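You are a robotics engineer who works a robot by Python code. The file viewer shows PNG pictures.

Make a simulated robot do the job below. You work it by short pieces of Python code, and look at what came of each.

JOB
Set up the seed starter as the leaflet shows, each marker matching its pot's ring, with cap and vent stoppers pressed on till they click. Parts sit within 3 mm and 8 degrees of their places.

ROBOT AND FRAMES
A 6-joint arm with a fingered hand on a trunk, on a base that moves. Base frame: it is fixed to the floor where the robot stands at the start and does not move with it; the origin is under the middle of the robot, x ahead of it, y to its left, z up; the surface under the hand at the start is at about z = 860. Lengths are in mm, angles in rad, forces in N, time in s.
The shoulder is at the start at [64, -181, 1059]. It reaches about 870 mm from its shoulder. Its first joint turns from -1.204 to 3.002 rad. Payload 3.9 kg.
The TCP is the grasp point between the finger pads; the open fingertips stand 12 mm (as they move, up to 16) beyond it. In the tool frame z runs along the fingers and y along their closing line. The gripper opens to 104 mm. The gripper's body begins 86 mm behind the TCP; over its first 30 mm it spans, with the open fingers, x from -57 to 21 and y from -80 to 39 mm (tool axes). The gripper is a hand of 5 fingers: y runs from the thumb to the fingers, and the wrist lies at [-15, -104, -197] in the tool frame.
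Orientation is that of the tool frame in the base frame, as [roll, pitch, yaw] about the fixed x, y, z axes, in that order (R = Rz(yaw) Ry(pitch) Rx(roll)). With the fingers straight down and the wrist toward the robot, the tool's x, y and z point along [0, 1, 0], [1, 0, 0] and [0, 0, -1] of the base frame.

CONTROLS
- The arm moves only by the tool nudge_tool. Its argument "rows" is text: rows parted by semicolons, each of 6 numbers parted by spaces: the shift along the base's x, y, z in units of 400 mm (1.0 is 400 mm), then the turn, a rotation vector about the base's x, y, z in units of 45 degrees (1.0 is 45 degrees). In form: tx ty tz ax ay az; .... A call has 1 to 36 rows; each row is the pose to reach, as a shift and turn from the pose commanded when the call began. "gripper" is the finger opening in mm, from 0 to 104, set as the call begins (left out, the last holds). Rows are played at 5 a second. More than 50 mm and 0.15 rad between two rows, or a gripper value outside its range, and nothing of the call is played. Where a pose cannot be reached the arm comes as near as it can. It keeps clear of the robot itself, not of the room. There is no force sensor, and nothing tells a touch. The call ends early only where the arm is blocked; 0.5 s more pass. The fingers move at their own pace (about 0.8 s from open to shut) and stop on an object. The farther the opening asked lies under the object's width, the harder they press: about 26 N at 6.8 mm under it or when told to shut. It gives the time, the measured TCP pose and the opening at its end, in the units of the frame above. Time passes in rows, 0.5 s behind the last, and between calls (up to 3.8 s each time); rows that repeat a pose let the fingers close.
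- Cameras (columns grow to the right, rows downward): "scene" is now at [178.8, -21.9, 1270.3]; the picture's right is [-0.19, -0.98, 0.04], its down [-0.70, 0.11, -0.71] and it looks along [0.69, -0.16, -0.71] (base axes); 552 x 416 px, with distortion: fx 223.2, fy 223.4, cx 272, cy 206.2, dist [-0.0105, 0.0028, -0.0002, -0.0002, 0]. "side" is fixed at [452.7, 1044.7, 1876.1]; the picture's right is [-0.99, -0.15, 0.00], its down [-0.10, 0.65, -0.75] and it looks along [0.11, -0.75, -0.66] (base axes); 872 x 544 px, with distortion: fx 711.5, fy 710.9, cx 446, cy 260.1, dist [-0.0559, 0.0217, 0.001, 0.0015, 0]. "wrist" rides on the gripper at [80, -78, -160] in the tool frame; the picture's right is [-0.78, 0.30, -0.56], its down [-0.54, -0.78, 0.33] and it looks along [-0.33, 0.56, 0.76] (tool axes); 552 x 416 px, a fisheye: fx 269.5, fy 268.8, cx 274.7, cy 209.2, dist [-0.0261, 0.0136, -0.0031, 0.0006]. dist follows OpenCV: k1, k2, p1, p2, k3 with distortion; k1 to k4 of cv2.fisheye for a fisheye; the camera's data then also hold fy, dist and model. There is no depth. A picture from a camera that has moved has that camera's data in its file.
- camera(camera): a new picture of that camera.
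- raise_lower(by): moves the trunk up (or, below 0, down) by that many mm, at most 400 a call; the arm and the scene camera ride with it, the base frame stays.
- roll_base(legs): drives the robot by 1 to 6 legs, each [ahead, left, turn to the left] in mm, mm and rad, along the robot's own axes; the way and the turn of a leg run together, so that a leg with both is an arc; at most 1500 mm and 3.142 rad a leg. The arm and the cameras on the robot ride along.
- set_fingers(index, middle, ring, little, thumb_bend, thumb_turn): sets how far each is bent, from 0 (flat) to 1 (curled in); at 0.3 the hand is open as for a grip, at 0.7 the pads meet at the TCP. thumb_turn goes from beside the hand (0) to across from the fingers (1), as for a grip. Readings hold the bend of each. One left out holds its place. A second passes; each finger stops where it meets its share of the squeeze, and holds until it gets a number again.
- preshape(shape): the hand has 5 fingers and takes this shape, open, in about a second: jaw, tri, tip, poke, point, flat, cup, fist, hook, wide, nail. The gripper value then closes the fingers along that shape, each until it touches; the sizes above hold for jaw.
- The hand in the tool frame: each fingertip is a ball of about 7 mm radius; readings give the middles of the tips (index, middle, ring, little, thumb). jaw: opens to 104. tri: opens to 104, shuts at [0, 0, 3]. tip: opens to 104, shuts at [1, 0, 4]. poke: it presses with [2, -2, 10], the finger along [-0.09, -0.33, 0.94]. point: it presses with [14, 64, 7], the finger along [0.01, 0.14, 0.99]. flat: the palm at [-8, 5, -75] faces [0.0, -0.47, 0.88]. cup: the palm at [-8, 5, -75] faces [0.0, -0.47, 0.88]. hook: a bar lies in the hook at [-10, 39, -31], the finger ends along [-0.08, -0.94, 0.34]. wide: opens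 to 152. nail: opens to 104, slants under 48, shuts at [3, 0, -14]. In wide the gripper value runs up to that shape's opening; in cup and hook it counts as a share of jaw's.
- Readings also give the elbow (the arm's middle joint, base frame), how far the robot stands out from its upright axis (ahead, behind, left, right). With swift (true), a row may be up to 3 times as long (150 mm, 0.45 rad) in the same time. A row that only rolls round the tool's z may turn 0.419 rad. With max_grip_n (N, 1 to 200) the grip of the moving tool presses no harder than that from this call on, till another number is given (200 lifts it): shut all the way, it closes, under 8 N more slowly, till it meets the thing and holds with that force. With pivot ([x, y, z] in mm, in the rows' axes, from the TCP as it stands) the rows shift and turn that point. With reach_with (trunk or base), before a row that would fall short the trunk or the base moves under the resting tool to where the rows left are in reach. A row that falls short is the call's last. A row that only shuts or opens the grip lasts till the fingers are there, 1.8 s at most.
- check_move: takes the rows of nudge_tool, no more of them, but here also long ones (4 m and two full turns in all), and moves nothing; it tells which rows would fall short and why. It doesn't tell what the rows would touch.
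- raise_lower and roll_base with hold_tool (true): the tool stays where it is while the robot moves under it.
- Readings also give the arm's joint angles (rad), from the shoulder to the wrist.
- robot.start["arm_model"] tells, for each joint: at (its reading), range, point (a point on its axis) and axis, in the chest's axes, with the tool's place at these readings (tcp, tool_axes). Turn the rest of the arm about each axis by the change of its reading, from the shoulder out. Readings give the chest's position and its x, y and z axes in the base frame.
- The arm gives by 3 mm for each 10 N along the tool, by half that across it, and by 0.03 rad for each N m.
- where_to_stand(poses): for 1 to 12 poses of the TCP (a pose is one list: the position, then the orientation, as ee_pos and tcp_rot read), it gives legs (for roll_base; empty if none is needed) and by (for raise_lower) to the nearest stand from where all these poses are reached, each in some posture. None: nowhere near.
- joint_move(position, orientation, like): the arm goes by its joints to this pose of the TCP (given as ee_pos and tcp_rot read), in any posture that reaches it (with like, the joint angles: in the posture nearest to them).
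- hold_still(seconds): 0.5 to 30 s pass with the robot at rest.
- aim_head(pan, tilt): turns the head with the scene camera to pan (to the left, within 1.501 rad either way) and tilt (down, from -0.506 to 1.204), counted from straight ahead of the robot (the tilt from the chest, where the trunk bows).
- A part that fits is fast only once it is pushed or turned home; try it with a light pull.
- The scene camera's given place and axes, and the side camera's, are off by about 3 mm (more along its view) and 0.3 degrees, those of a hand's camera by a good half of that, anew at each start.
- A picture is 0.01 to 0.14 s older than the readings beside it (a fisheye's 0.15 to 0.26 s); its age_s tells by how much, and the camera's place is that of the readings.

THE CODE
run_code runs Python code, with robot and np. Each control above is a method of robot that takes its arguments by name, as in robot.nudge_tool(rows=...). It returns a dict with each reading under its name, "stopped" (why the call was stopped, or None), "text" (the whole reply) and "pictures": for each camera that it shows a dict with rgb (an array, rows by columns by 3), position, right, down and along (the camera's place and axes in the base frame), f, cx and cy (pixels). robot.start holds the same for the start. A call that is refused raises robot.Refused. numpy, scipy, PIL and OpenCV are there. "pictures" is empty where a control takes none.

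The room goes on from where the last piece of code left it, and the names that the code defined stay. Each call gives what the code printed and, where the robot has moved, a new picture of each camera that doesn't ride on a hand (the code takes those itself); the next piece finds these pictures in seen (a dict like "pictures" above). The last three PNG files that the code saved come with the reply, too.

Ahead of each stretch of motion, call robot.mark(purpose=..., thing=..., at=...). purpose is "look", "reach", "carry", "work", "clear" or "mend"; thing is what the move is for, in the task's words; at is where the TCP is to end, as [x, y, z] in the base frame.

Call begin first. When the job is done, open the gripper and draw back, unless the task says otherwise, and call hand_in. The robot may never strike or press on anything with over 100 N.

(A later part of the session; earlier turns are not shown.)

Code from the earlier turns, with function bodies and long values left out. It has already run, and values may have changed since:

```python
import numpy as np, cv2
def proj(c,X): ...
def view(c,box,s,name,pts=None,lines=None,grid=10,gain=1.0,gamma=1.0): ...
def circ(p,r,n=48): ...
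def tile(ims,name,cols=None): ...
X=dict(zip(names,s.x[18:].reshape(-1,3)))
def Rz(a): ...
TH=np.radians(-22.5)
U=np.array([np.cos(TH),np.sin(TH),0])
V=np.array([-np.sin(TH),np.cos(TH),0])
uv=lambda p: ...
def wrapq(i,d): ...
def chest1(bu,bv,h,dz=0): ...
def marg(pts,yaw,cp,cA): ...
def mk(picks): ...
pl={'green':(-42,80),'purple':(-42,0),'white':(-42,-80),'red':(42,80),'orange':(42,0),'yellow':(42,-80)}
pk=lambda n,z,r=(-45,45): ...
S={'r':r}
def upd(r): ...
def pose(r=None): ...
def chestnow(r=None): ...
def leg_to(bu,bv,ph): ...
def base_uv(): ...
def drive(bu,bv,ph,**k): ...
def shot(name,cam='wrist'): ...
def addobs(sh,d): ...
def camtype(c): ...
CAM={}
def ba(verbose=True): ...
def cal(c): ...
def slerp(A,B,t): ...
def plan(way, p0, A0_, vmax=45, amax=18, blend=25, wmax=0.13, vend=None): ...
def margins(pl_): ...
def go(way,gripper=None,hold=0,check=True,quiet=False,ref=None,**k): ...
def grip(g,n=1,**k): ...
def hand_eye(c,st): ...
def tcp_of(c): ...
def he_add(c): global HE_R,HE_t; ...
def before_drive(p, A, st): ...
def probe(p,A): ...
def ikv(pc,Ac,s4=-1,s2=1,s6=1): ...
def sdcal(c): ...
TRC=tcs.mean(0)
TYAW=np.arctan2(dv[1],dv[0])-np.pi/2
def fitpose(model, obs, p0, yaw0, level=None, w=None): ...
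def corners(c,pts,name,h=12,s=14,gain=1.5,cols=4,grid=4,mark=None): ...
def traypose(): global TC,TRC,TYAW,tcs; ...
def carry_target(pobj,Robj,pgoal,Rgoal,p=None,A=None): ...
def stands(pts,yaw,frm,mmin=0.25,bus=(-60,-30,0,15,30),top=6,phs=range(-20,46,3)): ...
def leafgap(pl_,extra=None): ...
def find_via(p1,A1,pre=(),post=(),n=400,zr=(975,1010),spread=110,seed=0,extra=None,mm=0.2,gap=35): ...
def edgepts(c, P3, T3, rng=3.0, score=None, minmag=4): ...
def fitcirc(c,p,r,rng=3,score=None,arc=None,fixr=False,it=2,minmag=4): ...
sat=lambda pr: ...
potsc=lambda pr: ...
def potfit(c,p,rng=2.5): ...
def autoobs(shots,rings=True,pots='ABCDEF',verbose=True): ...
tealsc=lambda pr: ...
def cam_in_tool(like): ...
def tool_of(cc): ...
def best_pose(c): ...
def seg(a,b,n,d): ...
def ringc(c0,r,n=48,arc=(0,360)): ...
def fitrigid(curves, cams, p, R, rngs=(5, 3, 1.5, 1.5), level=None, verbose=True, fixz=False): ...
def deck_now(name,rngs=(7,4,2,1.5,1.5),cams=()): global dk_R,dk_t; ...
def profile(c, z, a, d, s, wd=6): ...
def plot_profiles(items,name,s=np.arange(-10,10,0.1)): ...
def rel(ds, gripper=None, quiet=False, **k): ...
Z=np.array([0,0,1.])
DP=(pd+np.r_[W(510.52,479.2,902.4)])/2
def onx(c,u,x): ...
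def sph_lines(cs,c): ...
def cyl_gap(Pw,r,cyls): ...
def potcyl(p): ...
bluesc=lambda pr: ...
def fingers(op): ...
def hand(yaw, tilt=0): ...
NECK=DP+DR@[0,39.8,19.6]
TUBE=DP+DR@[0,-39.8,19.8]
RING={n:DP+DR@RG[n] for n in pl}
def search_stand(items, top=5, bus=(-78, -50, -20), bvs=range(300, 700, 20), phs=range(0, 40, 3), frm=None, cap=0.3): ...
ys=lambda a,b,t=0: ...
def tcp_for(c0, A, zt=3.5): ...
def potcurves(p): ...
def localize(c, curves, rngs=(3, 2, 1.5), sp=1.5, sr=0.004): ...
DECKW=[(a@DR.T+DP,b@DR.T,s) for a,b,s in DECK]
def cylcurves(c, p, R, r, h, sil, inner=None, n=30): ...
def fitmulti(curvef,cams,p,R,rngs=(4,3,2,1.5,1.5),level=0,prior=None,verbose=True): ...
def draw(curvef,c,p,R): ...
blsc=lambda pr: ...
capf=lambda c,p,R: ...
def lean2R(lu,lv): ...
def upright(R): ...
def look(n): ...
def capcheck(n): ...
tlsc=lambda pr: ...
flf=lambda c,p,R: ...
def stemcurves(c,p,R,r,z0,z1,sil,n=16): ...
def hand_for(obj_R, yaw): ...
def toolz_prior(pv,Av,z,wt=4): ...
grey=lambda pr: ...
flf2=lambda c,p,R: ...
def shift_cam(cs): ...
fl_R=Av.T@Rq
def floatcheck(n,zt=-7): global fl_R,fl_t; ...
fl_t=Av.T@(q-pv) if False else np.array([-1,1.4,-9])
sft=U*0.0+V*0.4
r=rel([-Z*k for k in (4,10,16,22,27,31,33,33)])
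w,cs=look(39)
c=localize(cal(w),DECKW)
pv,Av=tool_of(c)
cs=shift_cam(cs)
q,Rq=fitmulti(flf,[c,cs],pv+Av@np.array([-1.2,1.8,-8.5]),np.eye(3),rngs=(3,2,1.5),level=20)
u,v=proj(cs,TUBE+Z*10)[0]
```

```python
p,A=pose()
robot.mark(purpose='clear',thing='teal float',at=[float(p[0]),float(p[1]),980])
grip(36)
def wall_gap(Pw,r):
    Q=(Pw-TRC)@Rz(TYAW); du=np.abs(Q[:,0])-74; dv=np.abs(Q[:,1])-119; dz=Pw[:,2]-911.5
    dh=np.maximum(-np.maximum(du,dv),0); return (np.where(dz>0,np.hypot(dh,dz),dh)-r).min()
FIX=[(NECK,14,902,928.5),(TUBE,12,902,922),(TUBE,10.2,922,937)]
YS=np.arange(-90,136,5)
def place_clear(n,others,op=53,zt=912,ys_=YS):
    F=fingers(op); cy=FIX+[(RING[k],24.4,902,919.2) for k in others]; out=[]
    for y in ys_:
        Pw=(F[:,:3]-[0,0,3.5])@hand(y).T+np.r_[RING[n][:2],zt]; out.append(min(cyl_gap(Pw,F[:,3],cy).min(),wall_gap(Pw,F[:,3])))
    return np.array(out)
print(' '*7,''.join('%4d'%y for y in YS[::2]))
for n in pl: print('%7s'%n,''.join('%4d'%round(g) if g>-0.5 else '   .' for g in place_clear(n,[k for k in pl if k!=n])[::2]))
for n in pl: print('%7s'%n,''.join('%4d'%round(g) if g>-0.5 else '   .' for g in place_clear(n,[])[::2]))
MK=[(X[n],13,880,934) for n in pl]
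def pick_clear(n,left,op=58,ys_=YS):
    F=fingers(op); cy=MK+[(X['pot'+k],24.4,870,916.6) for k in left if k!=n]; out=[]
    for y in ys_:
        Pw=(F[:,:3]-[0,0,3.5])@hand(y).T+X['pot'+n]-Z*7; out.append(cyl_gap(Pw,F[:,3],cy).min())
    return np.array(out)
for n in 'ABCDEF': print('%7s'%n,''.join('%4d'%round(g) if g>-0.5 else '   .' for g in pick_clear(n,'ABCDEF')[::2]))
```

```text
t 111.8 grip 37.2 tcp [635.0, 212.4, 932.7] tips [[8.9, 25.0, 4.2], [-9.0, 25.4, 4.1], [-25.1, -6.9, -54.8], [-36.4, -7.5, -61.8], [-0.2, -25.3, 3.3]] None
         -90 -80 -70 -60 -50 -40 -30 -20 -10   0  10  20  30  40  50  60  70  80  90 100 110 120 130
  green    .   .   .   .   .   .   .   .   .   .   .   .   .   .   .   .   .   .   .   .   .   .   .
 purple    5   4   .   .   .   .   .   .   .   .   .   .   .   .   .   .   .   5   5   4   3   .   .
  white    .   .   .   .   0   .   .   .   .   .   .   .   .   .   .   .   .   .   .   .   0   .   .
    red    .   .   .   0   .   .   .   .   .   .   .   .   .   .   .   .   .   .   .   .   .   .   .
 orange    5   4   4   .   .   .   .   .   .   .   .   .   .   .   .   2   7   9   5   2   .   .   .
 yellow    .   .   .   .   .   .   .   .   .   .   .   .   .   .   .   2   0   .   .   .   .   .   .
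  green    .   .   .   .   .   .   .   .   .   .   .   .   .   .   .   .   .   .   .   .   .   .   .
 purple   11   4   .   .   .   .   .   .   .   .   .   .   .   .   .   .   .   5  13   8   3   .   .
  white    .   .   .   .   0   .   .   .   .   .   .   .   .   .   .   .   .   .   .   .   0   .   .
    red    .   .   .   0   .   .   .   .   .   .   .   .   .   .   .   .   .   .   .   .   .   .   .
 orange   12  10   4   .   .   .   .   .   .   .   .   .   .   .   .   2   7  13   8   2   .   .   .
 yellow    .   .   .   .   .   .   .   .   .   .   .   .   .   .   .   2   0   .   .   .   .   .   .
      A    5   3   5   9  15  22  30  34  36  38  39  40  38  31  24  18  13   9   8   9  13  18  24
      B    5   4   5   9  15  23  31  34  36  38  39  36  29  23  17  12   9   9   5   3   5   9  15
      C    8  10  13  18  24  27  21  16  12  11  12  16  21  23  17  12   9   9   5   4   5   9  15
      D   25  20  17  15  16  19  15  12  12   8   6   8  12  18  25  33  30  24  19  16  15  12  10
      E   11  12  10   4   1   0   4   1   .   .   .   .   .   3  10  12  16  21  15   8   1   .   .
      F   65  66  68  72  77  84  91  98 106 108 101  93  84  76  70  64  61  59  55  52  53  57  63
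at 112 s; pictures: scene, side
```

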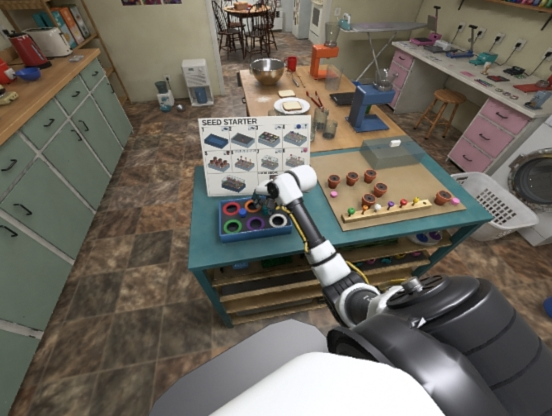

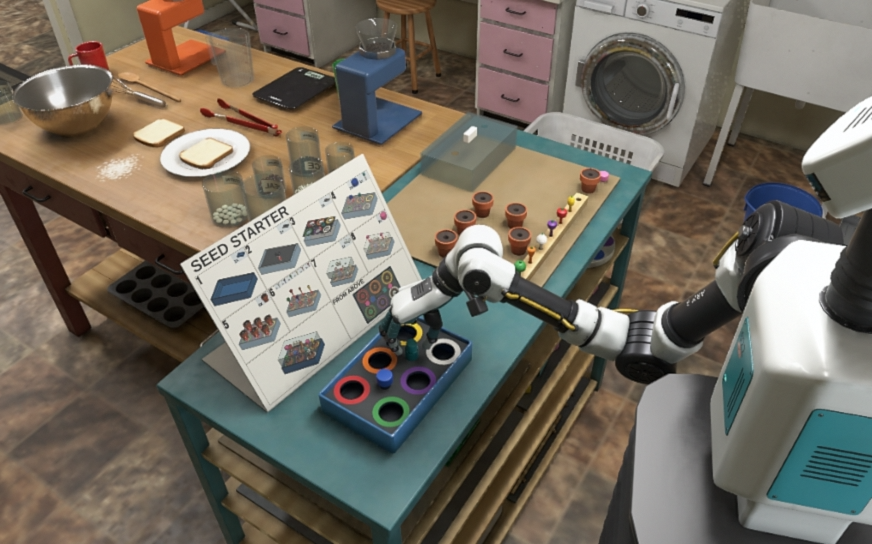

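```python
for zt in (915,917,919):
    print(zt,' '*3,''.join('%4d'%y for y in YS[::2]))
    for n in pl: print('%7s'%n,''.join('%4d'%round(g) if g>-0.5 else '   .' for g in place_clear(n,[k for k in pl if k!=n],op=52,zt=zt)[::2]))
c=cal('w20'); pB=X['potB']
L=[circ(pB,24.2),circ(pB-Z*17,24.2),circ(pB-Z*17,19),circ(pB-Z*46.6,15.5)]
c2=cal('w2'); pC=X['potC']; L2=[circ(pC,24.2),circ(pC-Z*17,24.2),circ(pC-Z*17,19),circ(pC-Z*46.6,15.5),circ(pC-Z*1.5,5.5)]
tile([view(c,(180,105,290,205),6,None,lines=L,gain=1.3),view(c2,(60,45,140,135),6.6,None,lines=L2,gain=1.3)],'a.png')
c=CAM['w18']; print(fitcirc(c,RING['white'],20.3,score=lambda pr:-pr[...,0]),fitcirc(c,RING['green'],20.3,score=lambda pr:-pr[...,1]))
view(cal('w11'),(15,185,110,285),9,'b.png',gain=2,gamma=.8)
```

```text
915      -90 -80 -70 -60 -50 -40 -30 -20 -10   0  10  20  30  40  50  60  70  80  90 100 110 120 130
  green    .   .   .   .   .   .   .   .   .   .   .   .   .   .   0   .   .   .   .   .   .   .   .
 purple    7   5   .   .   .   .   .   .   .   .   .   .   .   .   .   .   .   5   7   6   4   0   .
  white    0   0   0   1   2   .   .   .   .   .   .   .   .   .   .   .   0   0   0   0   2   0   .
    red    .   .   0   1   .   .   .   .   .   .   .   .   .   .   .   .   .   .   .   .   .   .   1
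 orange    7   6   4   .   .   .   .   .   .   .   .   .   .   .   .   4   9  10   7   3   .   .   .
 yellow    0   0   0   1   .   .   .   .   .   .   .   .   .   .   0   3   1   0   0   0   .   .   .
917      -90 -80 -70 -60 -50 -40 -30 -20 -10   0  10  20  30  40  50  60  70  80  90 100 110 120 130
  green    0   0   .   .   .   .   .   .   .   .   .   .   .   1   1   0   .   0   0   .   .   0   .
 purple    8   5   .   .   .   .   .   .   .   .   .   .   .   .   .   .   .   6   8   7   5   1   .
  white    2   1   1   3   3   0   .   .   .   .   .   .   .   .   .   .   0   1   1   2   3   1   .
    red    0   0   1   2   0   .   .   .   .   .   .   .   .   .   .   0   .   0   0   .   .   0   2
 orange    8   7   5   0   .   .   .   .   .   .   .   .   .   .   .   4   9  11   8   3   .   .   .
 yellow    2   1   1   1   .   .   .   .   .   .   .   .   .   .   1   4   2   1   1   2   .   .   .
919      -90 -80 -70 -60 -50 -40 -30 -20 -10   0  10  20  30  40  50  60  70  80  90 100 110 120 130
  green    1   2   0   .   .   .   .   .   1   1   1   1   1   3   3   2   1   1   1   1   1   0   .
 purple    9   5   0   .   .   .   .   .   1   1   1   .   .   .   .   .   .   6   9   9   6   1   .
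  white    3   3   3   4   4   2   1   1   1   1   1   .   .   .   .   .   0   3   3   3   4   3   1
    red    1   2   3   4   1   1   0   0   0   0   0   0   0   .   .   2   1   1   1   1   1   2   4
 orange    9   9   5   0   .   .   0   0   0   0   0   0   0   .   .   4  10  12   9   4   .   .   .
 yellow    3   3   3   1   .   .   0   0   0   0   0   0   0   1   3   6   4   3   3   3   0   .   .
(array([583.33, 192.87, 902.25]), np.float64(21.354871601791213), 1.0) (array([650.12, 337.95, 902.25]), np.float64(21.319645410522696), 1.0)
at 112 s; pictures: a.png, b.png
```

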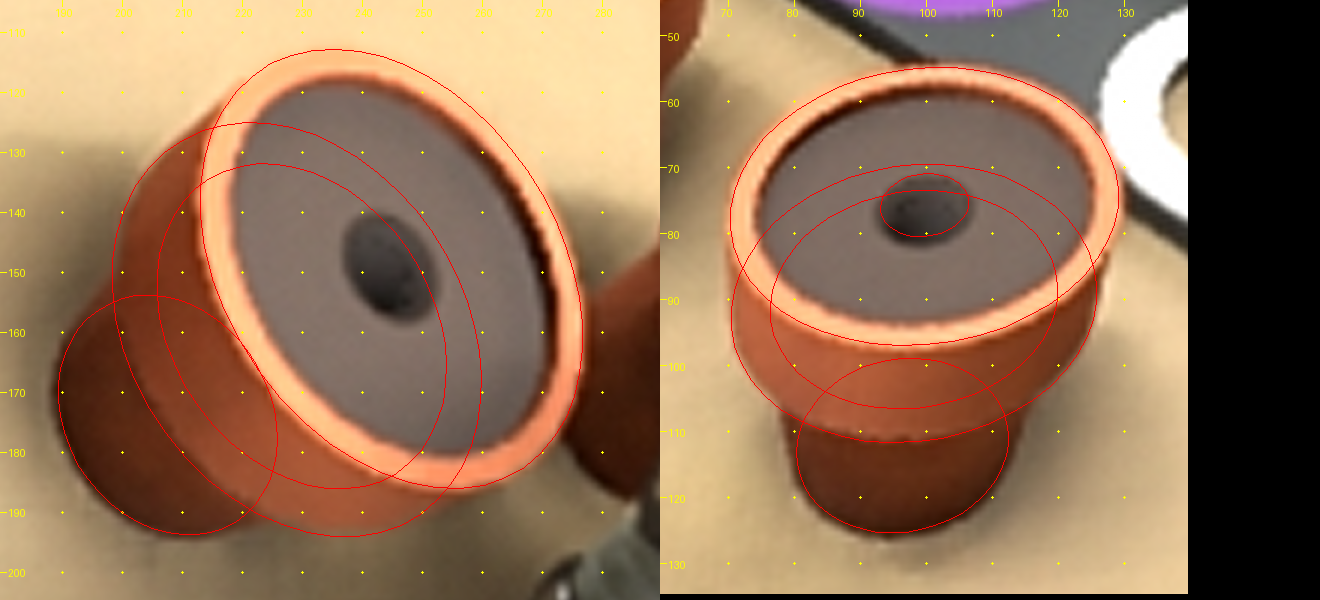

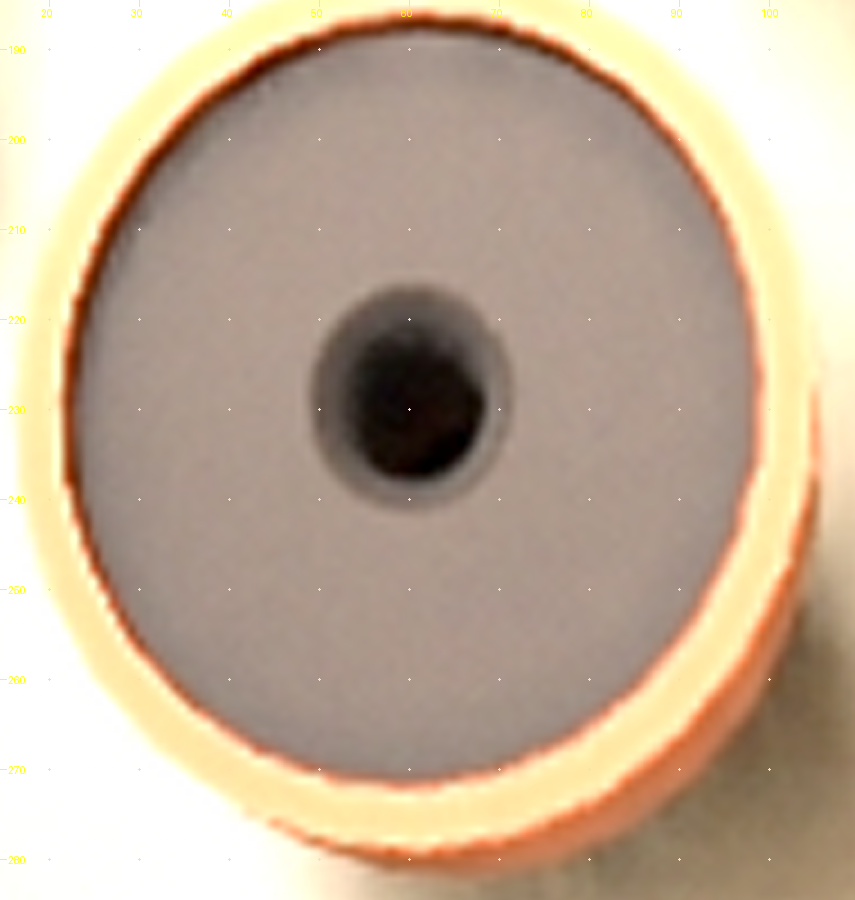

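```python
PY={'green':[40,45,50,55,85,90],'purple':[80,85,90,95],'white':[80,85,90,95,100],'red':[60,65,80,85,90],'orange':[60,65,70,75,80,85,90],'yellow':[55,60,65,70,75,80,85,90]}
def pick_yaws(n,left,th=6): return [int(y) for y,g in zip(YS,pick_clear(n,left)) if g>=th and -75<=y<=90]
items={'t'+n:(RING[n]+Z*20,[(y,0) for y in PY[n]]) for n in pl}
for n in 'ABCDE': items[n]=(X['pot'+n]-Z*3,[(y,0) for y in pick_yaws(n,'ABCDEF')])
R=search_stand(items,top=4,bvs=range(300,640,20),phs=range(6,40,3),frm=(-69,533,17))
items['F']=(X['potF']-Z*3,[(y,0) for y in range(-75,60,5)])
R=search_stand(items,top=4,bvs=range(300,640,20),phs=range(6,40,3),frm=(-69,533,17))
cp,cA=chestnow()
for n,(pt,c_) in items.items():
    m=[min(marg([pt,pt+Z*65],y,cp,cA)[1]) for y,_ in c_]; print(n,c_[int(np.argmax(m))][0],round(max(m),2))
```

```text
(0.21, (-78, 480, 27), {'tgreen': ((85, 0), 0.21), 'tpurple': ((80, 0), 0.34), 'twhite': ((80, 0), 0.53), 'tred': ((65, 0), 0.34), 'torange': ((60, 0), 0.42), 'tyellow': ((55, 0), 0.55), 'A': ((-20, 0), 0.68), 'B': ((-35, 0), 0.6), 'C': ((-40, 0), 0.21), 'D': ((-75, 0), 0.38), 'E': ((70, 0), 0.27)})
   (0.2, (-78, 460, 27), {'tgreen': ((85, 0), 0.2), 'tpurple': ((80, 0), 0.3), 'twhite': ((80, 0), 0.48), 'tred': ((80, 0), 0.32), 'torange': ((60, 0), 0.41), 'tyellow': ((55, 0), 0.52), 'A': ((-15, 0), 0.69), 'B': ((-30, 0), 0.66), 'C': ((-35, 0), 0.34), 'D': ((-75, 0), 0.39), 'E': ((75, 0), 0.33)})
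   (0.19, (-78, 400, 30), {'tgreen': ((90, 0), 0.19), 'tpurple': ((80, 0), 0.27), 'twhite': ((80, 0), 0.42), 'tred': ((80, 0), 0.36), 'torange': ((65, 0), 0.38), 'tyellow': ((55, 0), 0.48), 'A': ((30, 0), 0.65), 'B': ((-35, 0), 0.6), 'C': ((-45, 0), 0.61), 'D': ((-75, 0), 0.22), 'E': ((90, 0), 0.26)})
   (0.19, (-78, 440, 27), {'tgreen': ((85, 0), 0.19), 'tpurple': ((80, 0), 0.27), 'twhite': ((80, 0), 0.43), 'tred': ((80, 0), 0.33), 'torange': ((65, 0), 0.38), 'tyellow': ((55, 0), 0.49), 'A': ((15, 0), 0.7), 'B': ((-30, 0), 0.69), 'C': ((-35, 0), 0.44), 'D': ((-75, 0), 0.36), 'E': ((80, 0), 0.38)})
   (0.13, (-78, 460, 21), {'tgreen': ((90, 0), 0.13), 'tpurple': ((80, 0), 0.2), 'twhite': ((80, 0), 0.3), 'tred': ((80, 0), 0.31), 'torange': ((65, 0), 0.34), 'tyellow': ((55, 0), 0.41), 'A': ((-5, 0), 0.71), 'B': ((-30, 0), 0.56), 'C': ((-35, 0), 0.2), 'D': ((-55, 0), 0.54), 'E': ((60, 0), 0.48), 'F': ((-60, 0), 0.16)})
   (0.12, (-78, 460, 24), {'tgreen': ((85, 0), 0.17), 'tpurple': ((80, 0), 0.24), 'twhite': ((80, 0), 0.38), 'tred': ((80, 0), 0.32), 'torange': ((60, 0), 0.37), 'tyellow': ((55, 0), 0.46), 'A': ((-5, 0), 0.75), 'B': ((-30, 0), 0.61), 'C': ((-35, 0), 0.28), 'D': ((-65, 0), 0.46), 'E': ((70, 0), 0.37), 'F': ((-75, 0), 0.12)})
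   (0.12, (-78, 440, 21), {'tgreen': ((90, 0), 0.12), 'tpurple': ((80, 0), 0.18), 'twhite': ((80, 0), 0.26), 'tred': ((85, 0), 0.33), 'torange': ((70, 0), 0.32), 'tyellow': ((55, 0), 0.4), 'A': ((0, 0), 0.71), 'B': ((-30, 0), 0.62), 'C': ((-35, 0), 0.32), 'D': ((-55, 0), 0.5), 'E': ((65, 0), 0.53), 'F': ((-75, 0), 0.25)})
   (0.1, (-50, 480, 21), {'tgreen': ((85, 0), 0.1), 'tpurple': ((80, 0), 0.21), 'twhite': ((80, 0), 0.37), 'tred': ((80, 0), 0.25), 'torange': ((65, 0), 0.32), 'tyellow': ((55, 0), 0.44), 'A': ((5, 0), 0.77), 'B': ((-25, 0), 0.69), 'C': ((-40, 0), 0.38), 'D': ((-70, 0), 0.42), 'E': ((70, 0), 0.43), 'F': ((-75, 0), 0.13)})
tgreen 85 0.12
tpurple 80 0.21
twhite 80 0.33
tred 65 0.28
torange 60 0.35
tyellow 55 0.43
A -30 0.56
B -35 0.22
C -75 -1.0
D -45 0.53
E -65 0.4
F -75 -1.0
at 112 s; pictures: none, as the robot has not moved
```

```python
import inspect
print(S['r']['fingertips'],S['r']['grip_width'], uv(pose()[0]), uv(TUBE), TUBE)
w,sd=look(40)
cw=cal(w)
def crop(c,P,h,s,name,**k):
    u_=proj(c,np.array([P]))[0]; return view(c,(int(u_[0]-h),int(u_[1]-h),int(u_[0]+h),int(u_[1]+h)),s,name,**k)
a=crop(cw,TUBE+Z*8,60,6,'a.png'); b=crop(sd,TUBE+Z*8,30,12,'b.png')
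print(type(a))
```

```text
[[8.9, 25.0, 4.2], [-9.0, 25.4, 4.1], [-25.1, -6.9, -54.8], [-36.4, -7.5, -61.8], [-0.2, -25.3, 3.3]] 37.2 [505.38 439.24] [508.68 439.93] [638.32 211.78 922.05]
<class 'PIL.Image.Image'>
at 112 s; pictures: a.png, b.png
```

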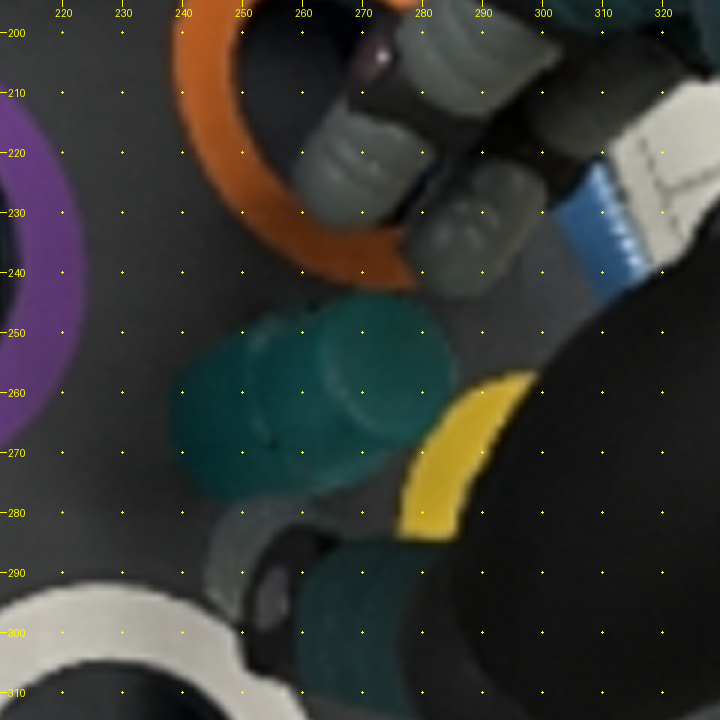

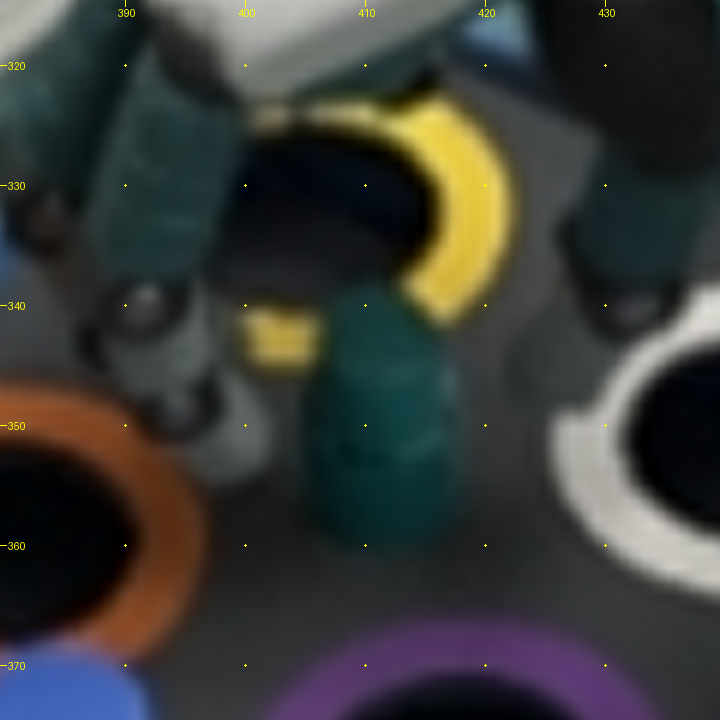

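```python
print(YS, PY)
cp,cA=chestnow()
def ringmarg(n,y,cp,cA): return marg([np.r_[RING[n][:2],z] for z in (922,985)],y,cp,cA)[1].min()
yy=list(range(-30,101,10))
print('yaw    ',yy)
for n in ['green','purple','white','red','orange','yellow']:
    print(n.ljust(7),'clr0',np.round(place_clear(n,[],zt=918.5,ys_=yy),0))
    print('       ','clrA',np.round(place_clear(n,[k for k in RING if k!=n],zt=918.5,ys_=yy),0))
    print('       ','now ',np.round([ringmarg(n,y,cp,cA) for y in yy],2))
    print('       ','nxt ',np.round([ringmarg(n,y,*chest1(-78,440,TH+np.radians(21))) for y in yy],2))
yy2=list(range(-90,91,15)); print(yy2)
for k in 'ABCDEF':
    P=[X['pot'+k]+Z*h for h in (-3,60)]
    print(k,'now',np.round([marg(P,y,cp,cA)[1].min() for y in yy2],2)); print('  nxt',np.round([marg(P,y,*chest1(-78,440,TH+np.radians(21)))[1].min() for y in yy2],2))
print(FIX)
```

```text
[-90 -85 -80 -75 -70 -65 -60 -55 -50 -45 -40 -35 -30 -25 -20 -15 -10  -5   0   5  10  15  20  25  30  35  40  45  50  55  60  65  70  75  80  85  90
  95 100 105 110 115 120 125 130 135] {'green': [40, 45, 50, 55, 85, 90], 'purple': [80, 85, 90, 95], 'white': [80, 85, 90, 95, 100], 'red': [60, 65, 80, 85, 90], 'orange': [60, 65, 70, 75, 80, 85, 90], 'yellow': [55, 60, 65, 70, 75, 80, 85, 90]}
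yaw     [-30, -20, -10, 0, 10, 20, 30, 40, 50, 60, 70, 80, 90, 100]
green   clr0 [-6. -3.  0.  0.  0.  0.  1.  2.  2.  1.  1.  1.  0.  0.]
        clrA [-6. -3.  0.  0.  0.  0.  1.  2.  2.  1.  1.  1.  0.  0.]
        now  [-0.37 -0.35 -0.32 -0.26 -0.2  -0.14 -0.08 -0.02  0.04  0.09  0.13  0.15  0.09  0.02]
        nxt  [-0.39 -0.4  -0.39 -0.37 -0.33 -0.27 -0.21 -0.15 -0.09 -0.03  0.02  0.07  0.12  0.09]
purple  clr0 [-7. -2.  0.  0.  0. -2. -3. -4. -7. -5. -1.  6. 13. 10.]
        clrA [-7. -2.  0.  0.  0. -2. -3. -4. -7. -5. -1.  6.  9.  8.]
        now  [-0.18 -0.13 -0.07 -0.    0.07  0.13  0.19  0.23  0.26  0.28  0.28  0.22  0.13  0.04]
        nxt  [-0.32 -0.3  -0.27 -0.22 -0.16 -0.1  -0.04  0.01  0.07  0.12  0.17  0.19  0.13  0.05]
white   clr0 [ 1.  0.  0.  0.  0. -1. -2. -4. -7. -6.  0.  2.  2.  2.]
        clrA [ 1.  0.  0.  0.  0. -1. -2. -4. -7. -6.  0.  2.  2.  2.]
        now  [0.05 0.11 0.17 0.26 0.32 0.34 0.38 0.44 0.5  0.5  0.43 0.33 0.22 0.1 ]
        nxt  [-0.14 -0.09 -0.03  0.04  0.11  0.18  0.24  0.28  0.31  0.33  0.33  0.27  0.19  0.09]
red     clr0 [-0. -0. -0. -0. -0. -0. -1. -3. -2.  1.  1.  1.  0.  0.]
        clrA [-0. -0. -0. -0. -0. -0. -1. -3. -2.  1.  1.  1.  0.  0.]
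        now  [-0.09 -0.09 -0.07 -0.03  0.01  0.06  0.11  0.16  0.21  0.26  0.3   0.26  0.2   0.15]
        nxt  [-0.09 -0.1  -0.1  -0.08 -0.05 -0.01  0.03  0.08  0.13  0.19  0.24  0.3   0.25 -1.  ]
orange  clr0 [-0. -0. -0. -0. -0. -0. -0. -3. -1.  3. 10. 15.  9.  3.]
        clrA [-0. -0. -0. -0. -0. -0. -0. -3. -1.  3. 10. 12.  9.  3.]
        now  [0.02 0.04 0.08 0.12 0.16 0.21 0.26 0.31 0.35 0.36 0.3  0.24 0.16 0.09]
        nxt  [-0.05 -0.04 -0.02  0.01  0.05  0.09  0.14  0.19  0.24  0.29  0.33  0.28  0.22  0.16]
yellow  clr0 [-0. -0. -0. -0. -0. -0. -0.  0.  2.  5.  3.  2.  2.  2.]
        clrA [-0. -0. -0. -0. -0. -0. -0.  0.  2.  5.  3.  2.  2.  2.]
        now  [0.18 0.21 0.25 0.3  0.35 0.39 0.43 0.47 0.46 0.41 0.33 0.25 0.15 0.06]
        nxt  [0.06 0.08 0.11 0.15 0.2  0.25 0.3  0.34 0.38 0.39 0.33 0.27 0.19 0.11]
[-90, -75, -60, -45, -30, -15, 0, 15, 30, 45, 60, 75, 90]
A now [-1.    0.16  0.41  0.52  0.56  0.53  0.43  0.21 -1.   -1.   -1.   -1.   -1.  ]
  nxt [-0.03  0.21  0.28  0.38  0.49  0.61  0.71  0.61  0.43  0.1  -1.   -1.   -1.  ]
B now [-1.   -1.   -0.02  0.19  0.21  0.09 -1.   -1.   -1.   -1.   -1.   -1.   -1.  ]
  nxt [-1.    0.25  0.4   0.5   0.62  0.59  0.5   0.32 -1.   -1.   -1.   -1.   -1.  ]
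C now [-1. -1. -1. -1. -1. -1. -1. -1. -1. -1. -1. -1. -1.]
  nxt [-1.   -1.    0.15  0.3   0.32  0.23 -0.17 -1.   -1.   -1.   -1.   -1.   -1.  ]
D now [ 0.1   0.37  0.49  0.53  0.5   0.38  0.13 -1.   -1.   -1.   -1.   -1.   -1.  ]
  nxt [ 0.12  0.25  0.43  0.44  0.27  0.15  0.18  0.36  0.33 -1.   -1.   -1.   -1.  ]
E now [ 0.08  0.25  0.4   0.15 -1.   -1.   -1.   -1.    0.34  0.26 -1.   -1.   -1.  ]
  nxt [-0.11  0.05  0.28  0.16 -1.   -1.   -1.   -1.   -1.    0.03  0.45  0.37  0.  ]
F now [-1. -1. -1. -1. -1. -1. -1. -1. -1. -1. -1. -1. -1.]
  nxt [ 0.09  0.26 -1.   -1.   -1.   -1.   -1.   -1.   -1.   -1.   -1.   -1.   -1.  ]
[(array([671.58, 284.1 , 921.85]), 14, 902, 928.5), (array([638.32, 211.78, 922.05]), 12, 902, 922), (array([638.32, 211.78, 922.05]), 10.2, 922, 937)]
at 112 s; pictures: none, as the robot has not moved
```

```python
p0,A0_=pose()
def pot_hover(k,yaw,h=26):
    A=hand(yaw); return tcp_for(X['pot'+k]+Z*(h-6),A),A
p1,A1=pot_hover('A',-20)
way=find_via(p1+Z*25,A1,pre=[(p0+Z*48,A0_)],post=[(p1,A1)],zr=(980,1000))
robot.mark(purpose='reach',thing='first pot',at=list(map(float,p1-Z*26)))
r=go(way,gripper=60,hold=1)
w,sd=look(41); cw=cal(w)
f=potfit(cw,X['potA']); print(f, uv(f[0]),uv(X['potA']))
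crop(cw,X['potA'],90,4,'a.png',lines=[ringc(X['potA'],24.2,60)[0]])
```

```text
via [550.69 322.47] 982 yaw 13 min margin 0.39 leaf gap 40
t 115.5 rows 13 tcp [ 624.9 -120.8  940.1] err [ 1.74 -0.71  0.73] rot err mrad [ 4.76 -2.2   0.97] grip 58.0 stopped None
(array([ 625.4 , -121.11,  915.87]), np.float64(24.43346259743983), np.float64(21.251944152403365), 0.64, np.float64(0.047543459254258146)) [624.14 127.44] [621.5  127.91]
at 116 s; pictures: scene, side, a.png
```

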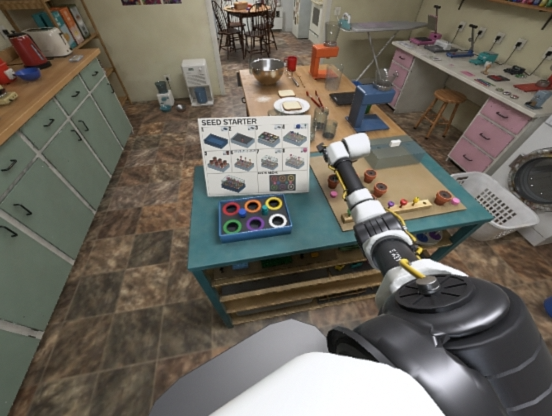

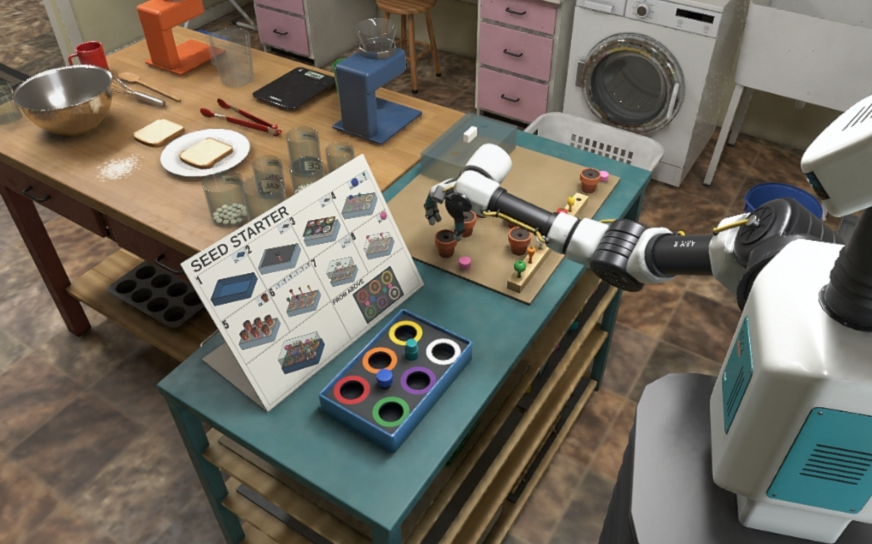

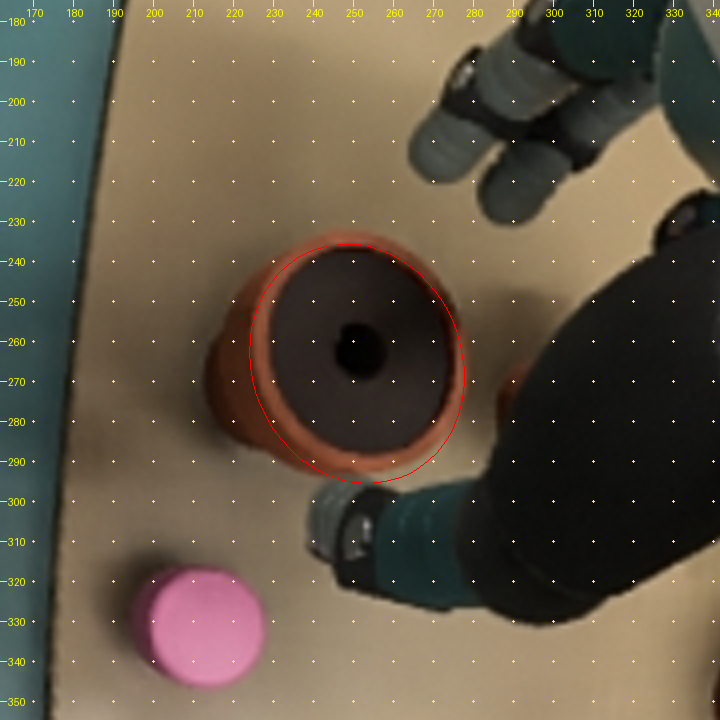

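```python
pp=f[0].copy(); pp[2]=916.2; p,A=pose()
r=go([(tcp_for(pp-Z*5.8,A),A)],amax=12)
r=grip(30,max_grip_n=10)
w,sd=look(42); cw=cal(w); f2=potfit(cw,pp); p,A=pose(); print(f2, A.T@(f2[0]-p))
a=crop(cw,pp,70,5,'a.png',lines=[ringc(f2[0],24.2,60)[0]]); b=crop(sd,pp-Z*10,30,12,'b.png')
```

```text
t 116.6 rows 3 tcp [ 623.8 -120.1  912.9] err [-1.61  1.45 -1.  ] rot err mrad [-0.19  4.24  1.01] grip 58.0 stopped None
t 117.8 grip 41.8 tcp [624.2, -120.1, 913.0] tips [[7.9, 27.7, 4.0], [-9.3, 28.0, 3.8], [-24.6, -6.8, -59.7], [-36.9, -7.1, -67.0], [0.4, -28.0, 3.3]] None
(array([ 626.9, -119.9,  916.2]), np.float64(23.947947865210427), np.float64(22.265137110921785), 0.36, np.float64(1.7154908417666548)) [ 1.99  1.85 -3.2 ]
at 118 s; pictures: scene, side, a.png, b.png
```

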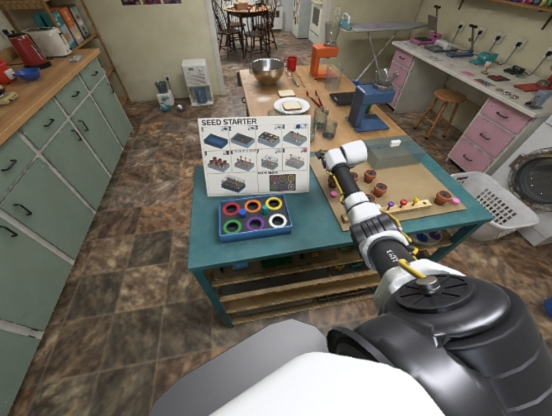

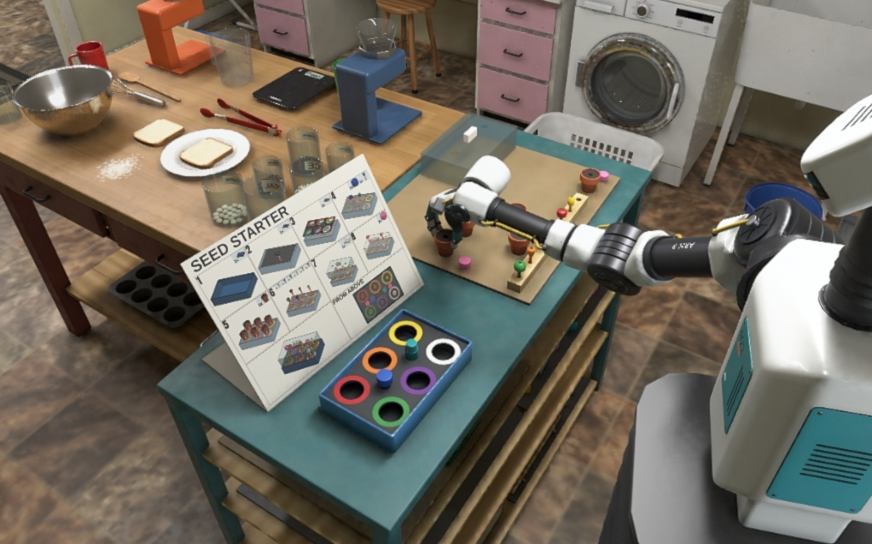

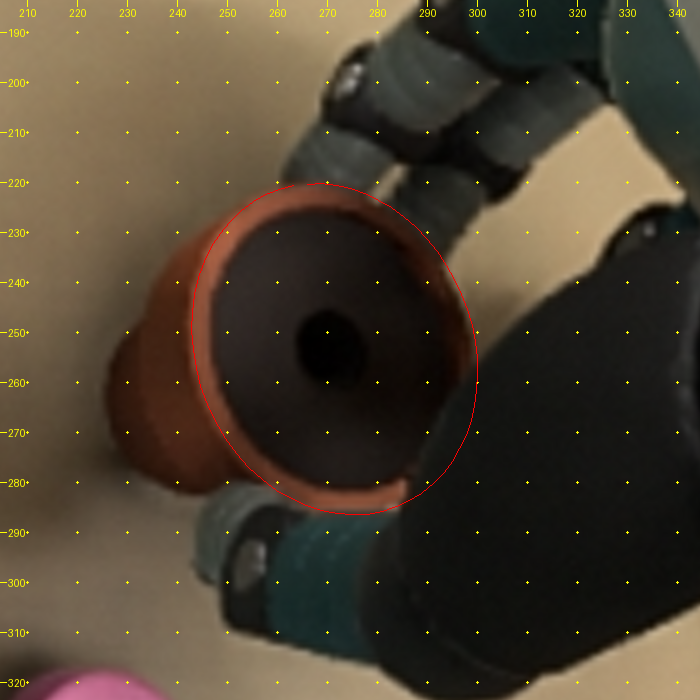

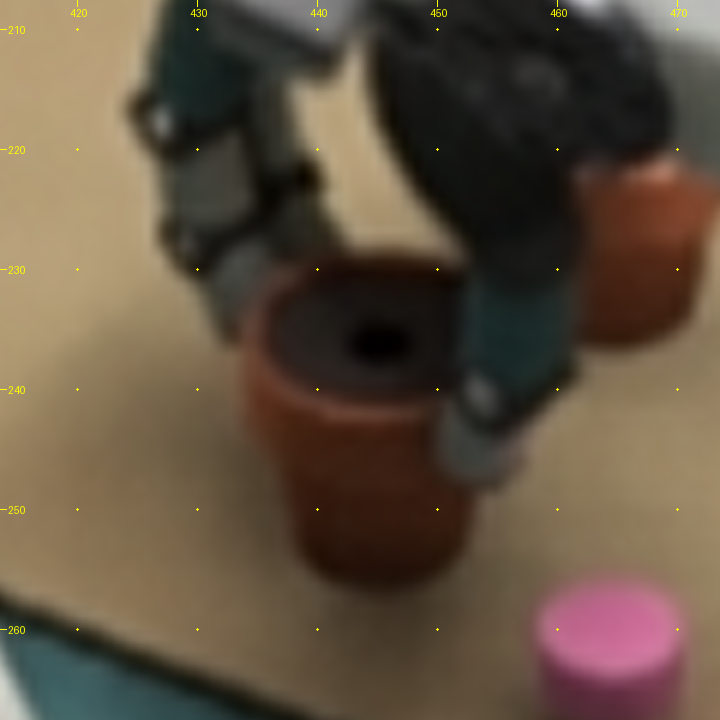

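```python
POTX=np.array([[0,0,10,25.],[0,0,35,18.]])
def ring_hover(n,yaw,h=34,off=np.array([0,0,-3.0])):
    A=hand(yaw); return np.r_[RING[n][:2],924+h]-A@off,A
p0,A0_=pose(); p1,A1=ring_hover('green',74)
way=find_via(p1+Z*32,A1,pre=[(p0+Z*55,A0_)],post=[(p1,A1)],zr=(995,1015),extra=POTX)
pl_=plan(way,p0,A0_); print(np.round(margins(pl_),2)); print(np.round([np.r_[uv(p),p[2]] for p,A in pl_]))
```

```text
via [540.12 374.94] 996 yaw 29 min margin 0.17 leaf gap 36
[0.59 0.67 0.69 0.67 0.65 0.62 0.59 0.54 0.49 0.45 0.41 0.36 0.3  0.25 0.2  0.18 0.17]
[[623. 128. 925.]
 [622. 129. 954.]
 [614. 154. 971.]
 [602. 191. 975.]
 [589. 228. 979.]
 [577. 265. 983.]
 [565. 302. 988.]
 [552. 339. 992.]
 [540. 374. 995.]
 [529. 405. 994.]
 [518. 435. 993.]
 [507. 465. 992.]
 [496. 495. 990.]
 [485. 524. 989.]
 [475. 553. 985.]
 [472. 561. 967.]
 [472. 561. 955.]]
at 118 s; pictures: none, as the robot has not moved
```

```python
robot.mark(purpose='carry',thing='first pot into the green ring',at=list(map(float,p1-Z*34)))
r=go(way,hold=1)
w,sd=look(43); cw=localize(cal(w),DECKW); cs=shift_cam(sd); pv,Av=tool_of(cw); p,A=pose()
def potf(c,p,R):
    d=R.T@(c['position']-p); a=np.degrees(np.arctan2(d[1],d[0]))
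    C=[ringc([0,0,0],24.1,40,(a+80,a+280))+(potsc,),ringc([0,0,0],21.15,60)+(lambda pr:-potsc(pr),),ringc([0,0,-46.3],15.5,30,(a-70,a+70))+(potsc,)]
    for s_ in (1,-1):
        D=np.array([np.cos(np.radians(a+s_*85)),np.sin(np.radians(a+s_*85)),0]); C.append(seg(D*24.1+[0,0,-2],D*24.0+[0,0,-18],8,D)+(potsc,))
    return C
pq,Rq=fitmulti(potf,[cw,cs],pv+Av@[0,0,-3],np.eye(3))
print('in tool',Av.T@(pq-pv),'bottom off',uv(pq-Rq[:,2]*46.3-RING['green']),'top off',uv(pq-RING['green']))
a=crop(cw,pq-Z*25,75,5,'a.png',lines=draw(potf,cw,pq,Rq)); b=crop(cs,pq-Z*25,40,9,'b.png',lines=draw(potf,cs,pq,Rq))
```

```text
t 121.6 rows 18 tcp [650.4 337.6 956.1] err [ 0.08 -0.3   1.1 ] rot err mrad [2.33 1.98 1.36] grip 41.2 stopped None
localize shift [0.28 0.59 6.21] mrad [-0.35  2.83 -2.92] inl 126 / 144
uv [473.73 564.4 ] z 962.2 lean (u,v) deg [ 0.45 -0.16] inl 122 / 195
in tool [-0.31  2.56 -0.09] bottom off [1.86 3.47] top off [2.22 3.35]
at 122 s; pictures: scene, side, a.png, b.png
```

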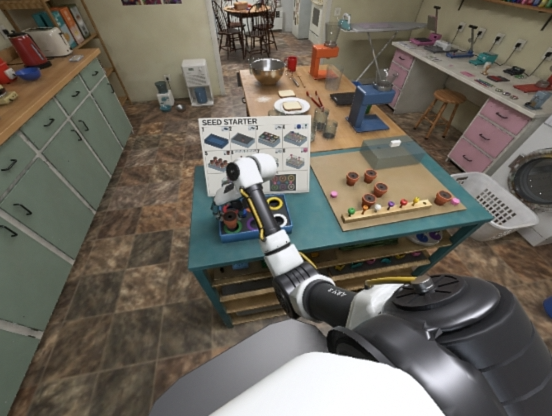

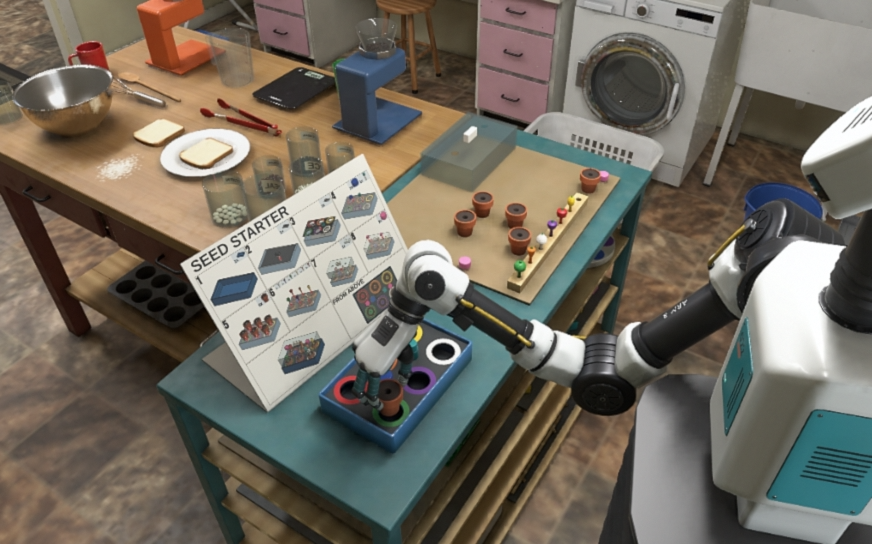

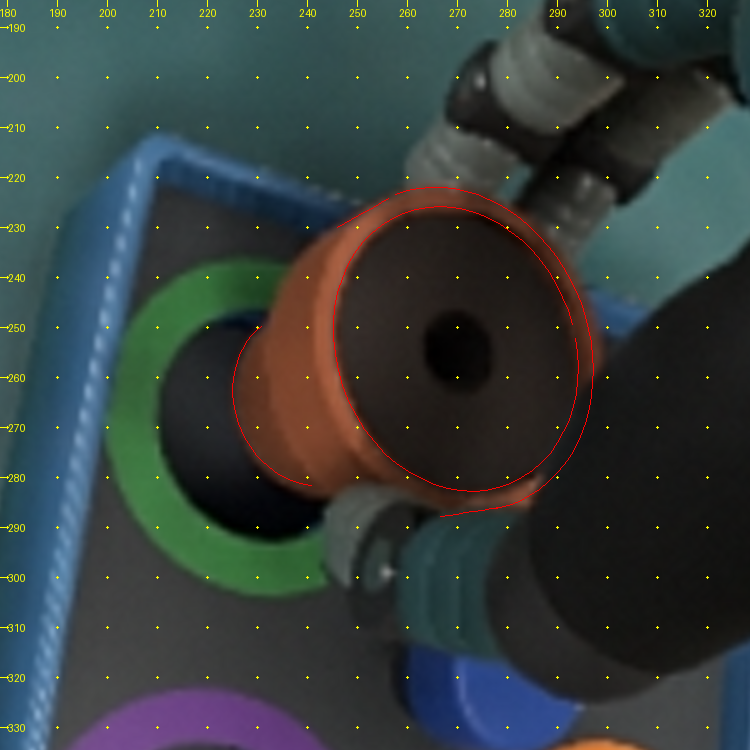

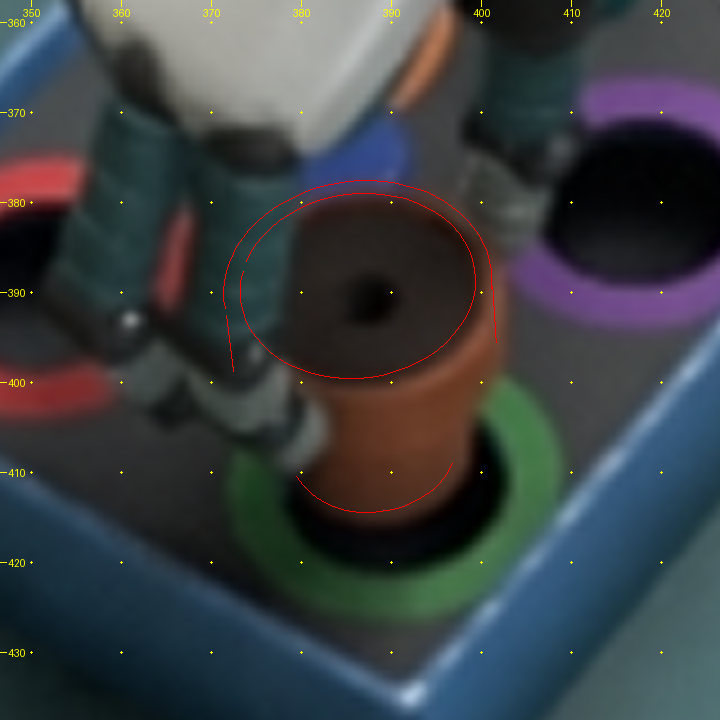

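```python
c0=cal(w); print(len(DECKW),[len(x[0]) for x in DECKW], w.get('age_s'))
view(c0,(120,160,400,416),3.3,'a.png',lines=[x[0] for x in DECKW],grid=20)
view(cw,(120,160,400,416),3.3,'b.png',lines=[x[0] for x in DECKW],grid=20)
crop(cs,DP,85,5,'c.png',lines=[x[0] for x in DECKW],grid=20)
print(cs['position']-sd['position'])
```

```text
6 [48, 48, 48, 48, 48, 48] 0.219
[ 0.66  1.65 -0.  ]
at 122 s; pictures: a.png, b.png, c.png
```

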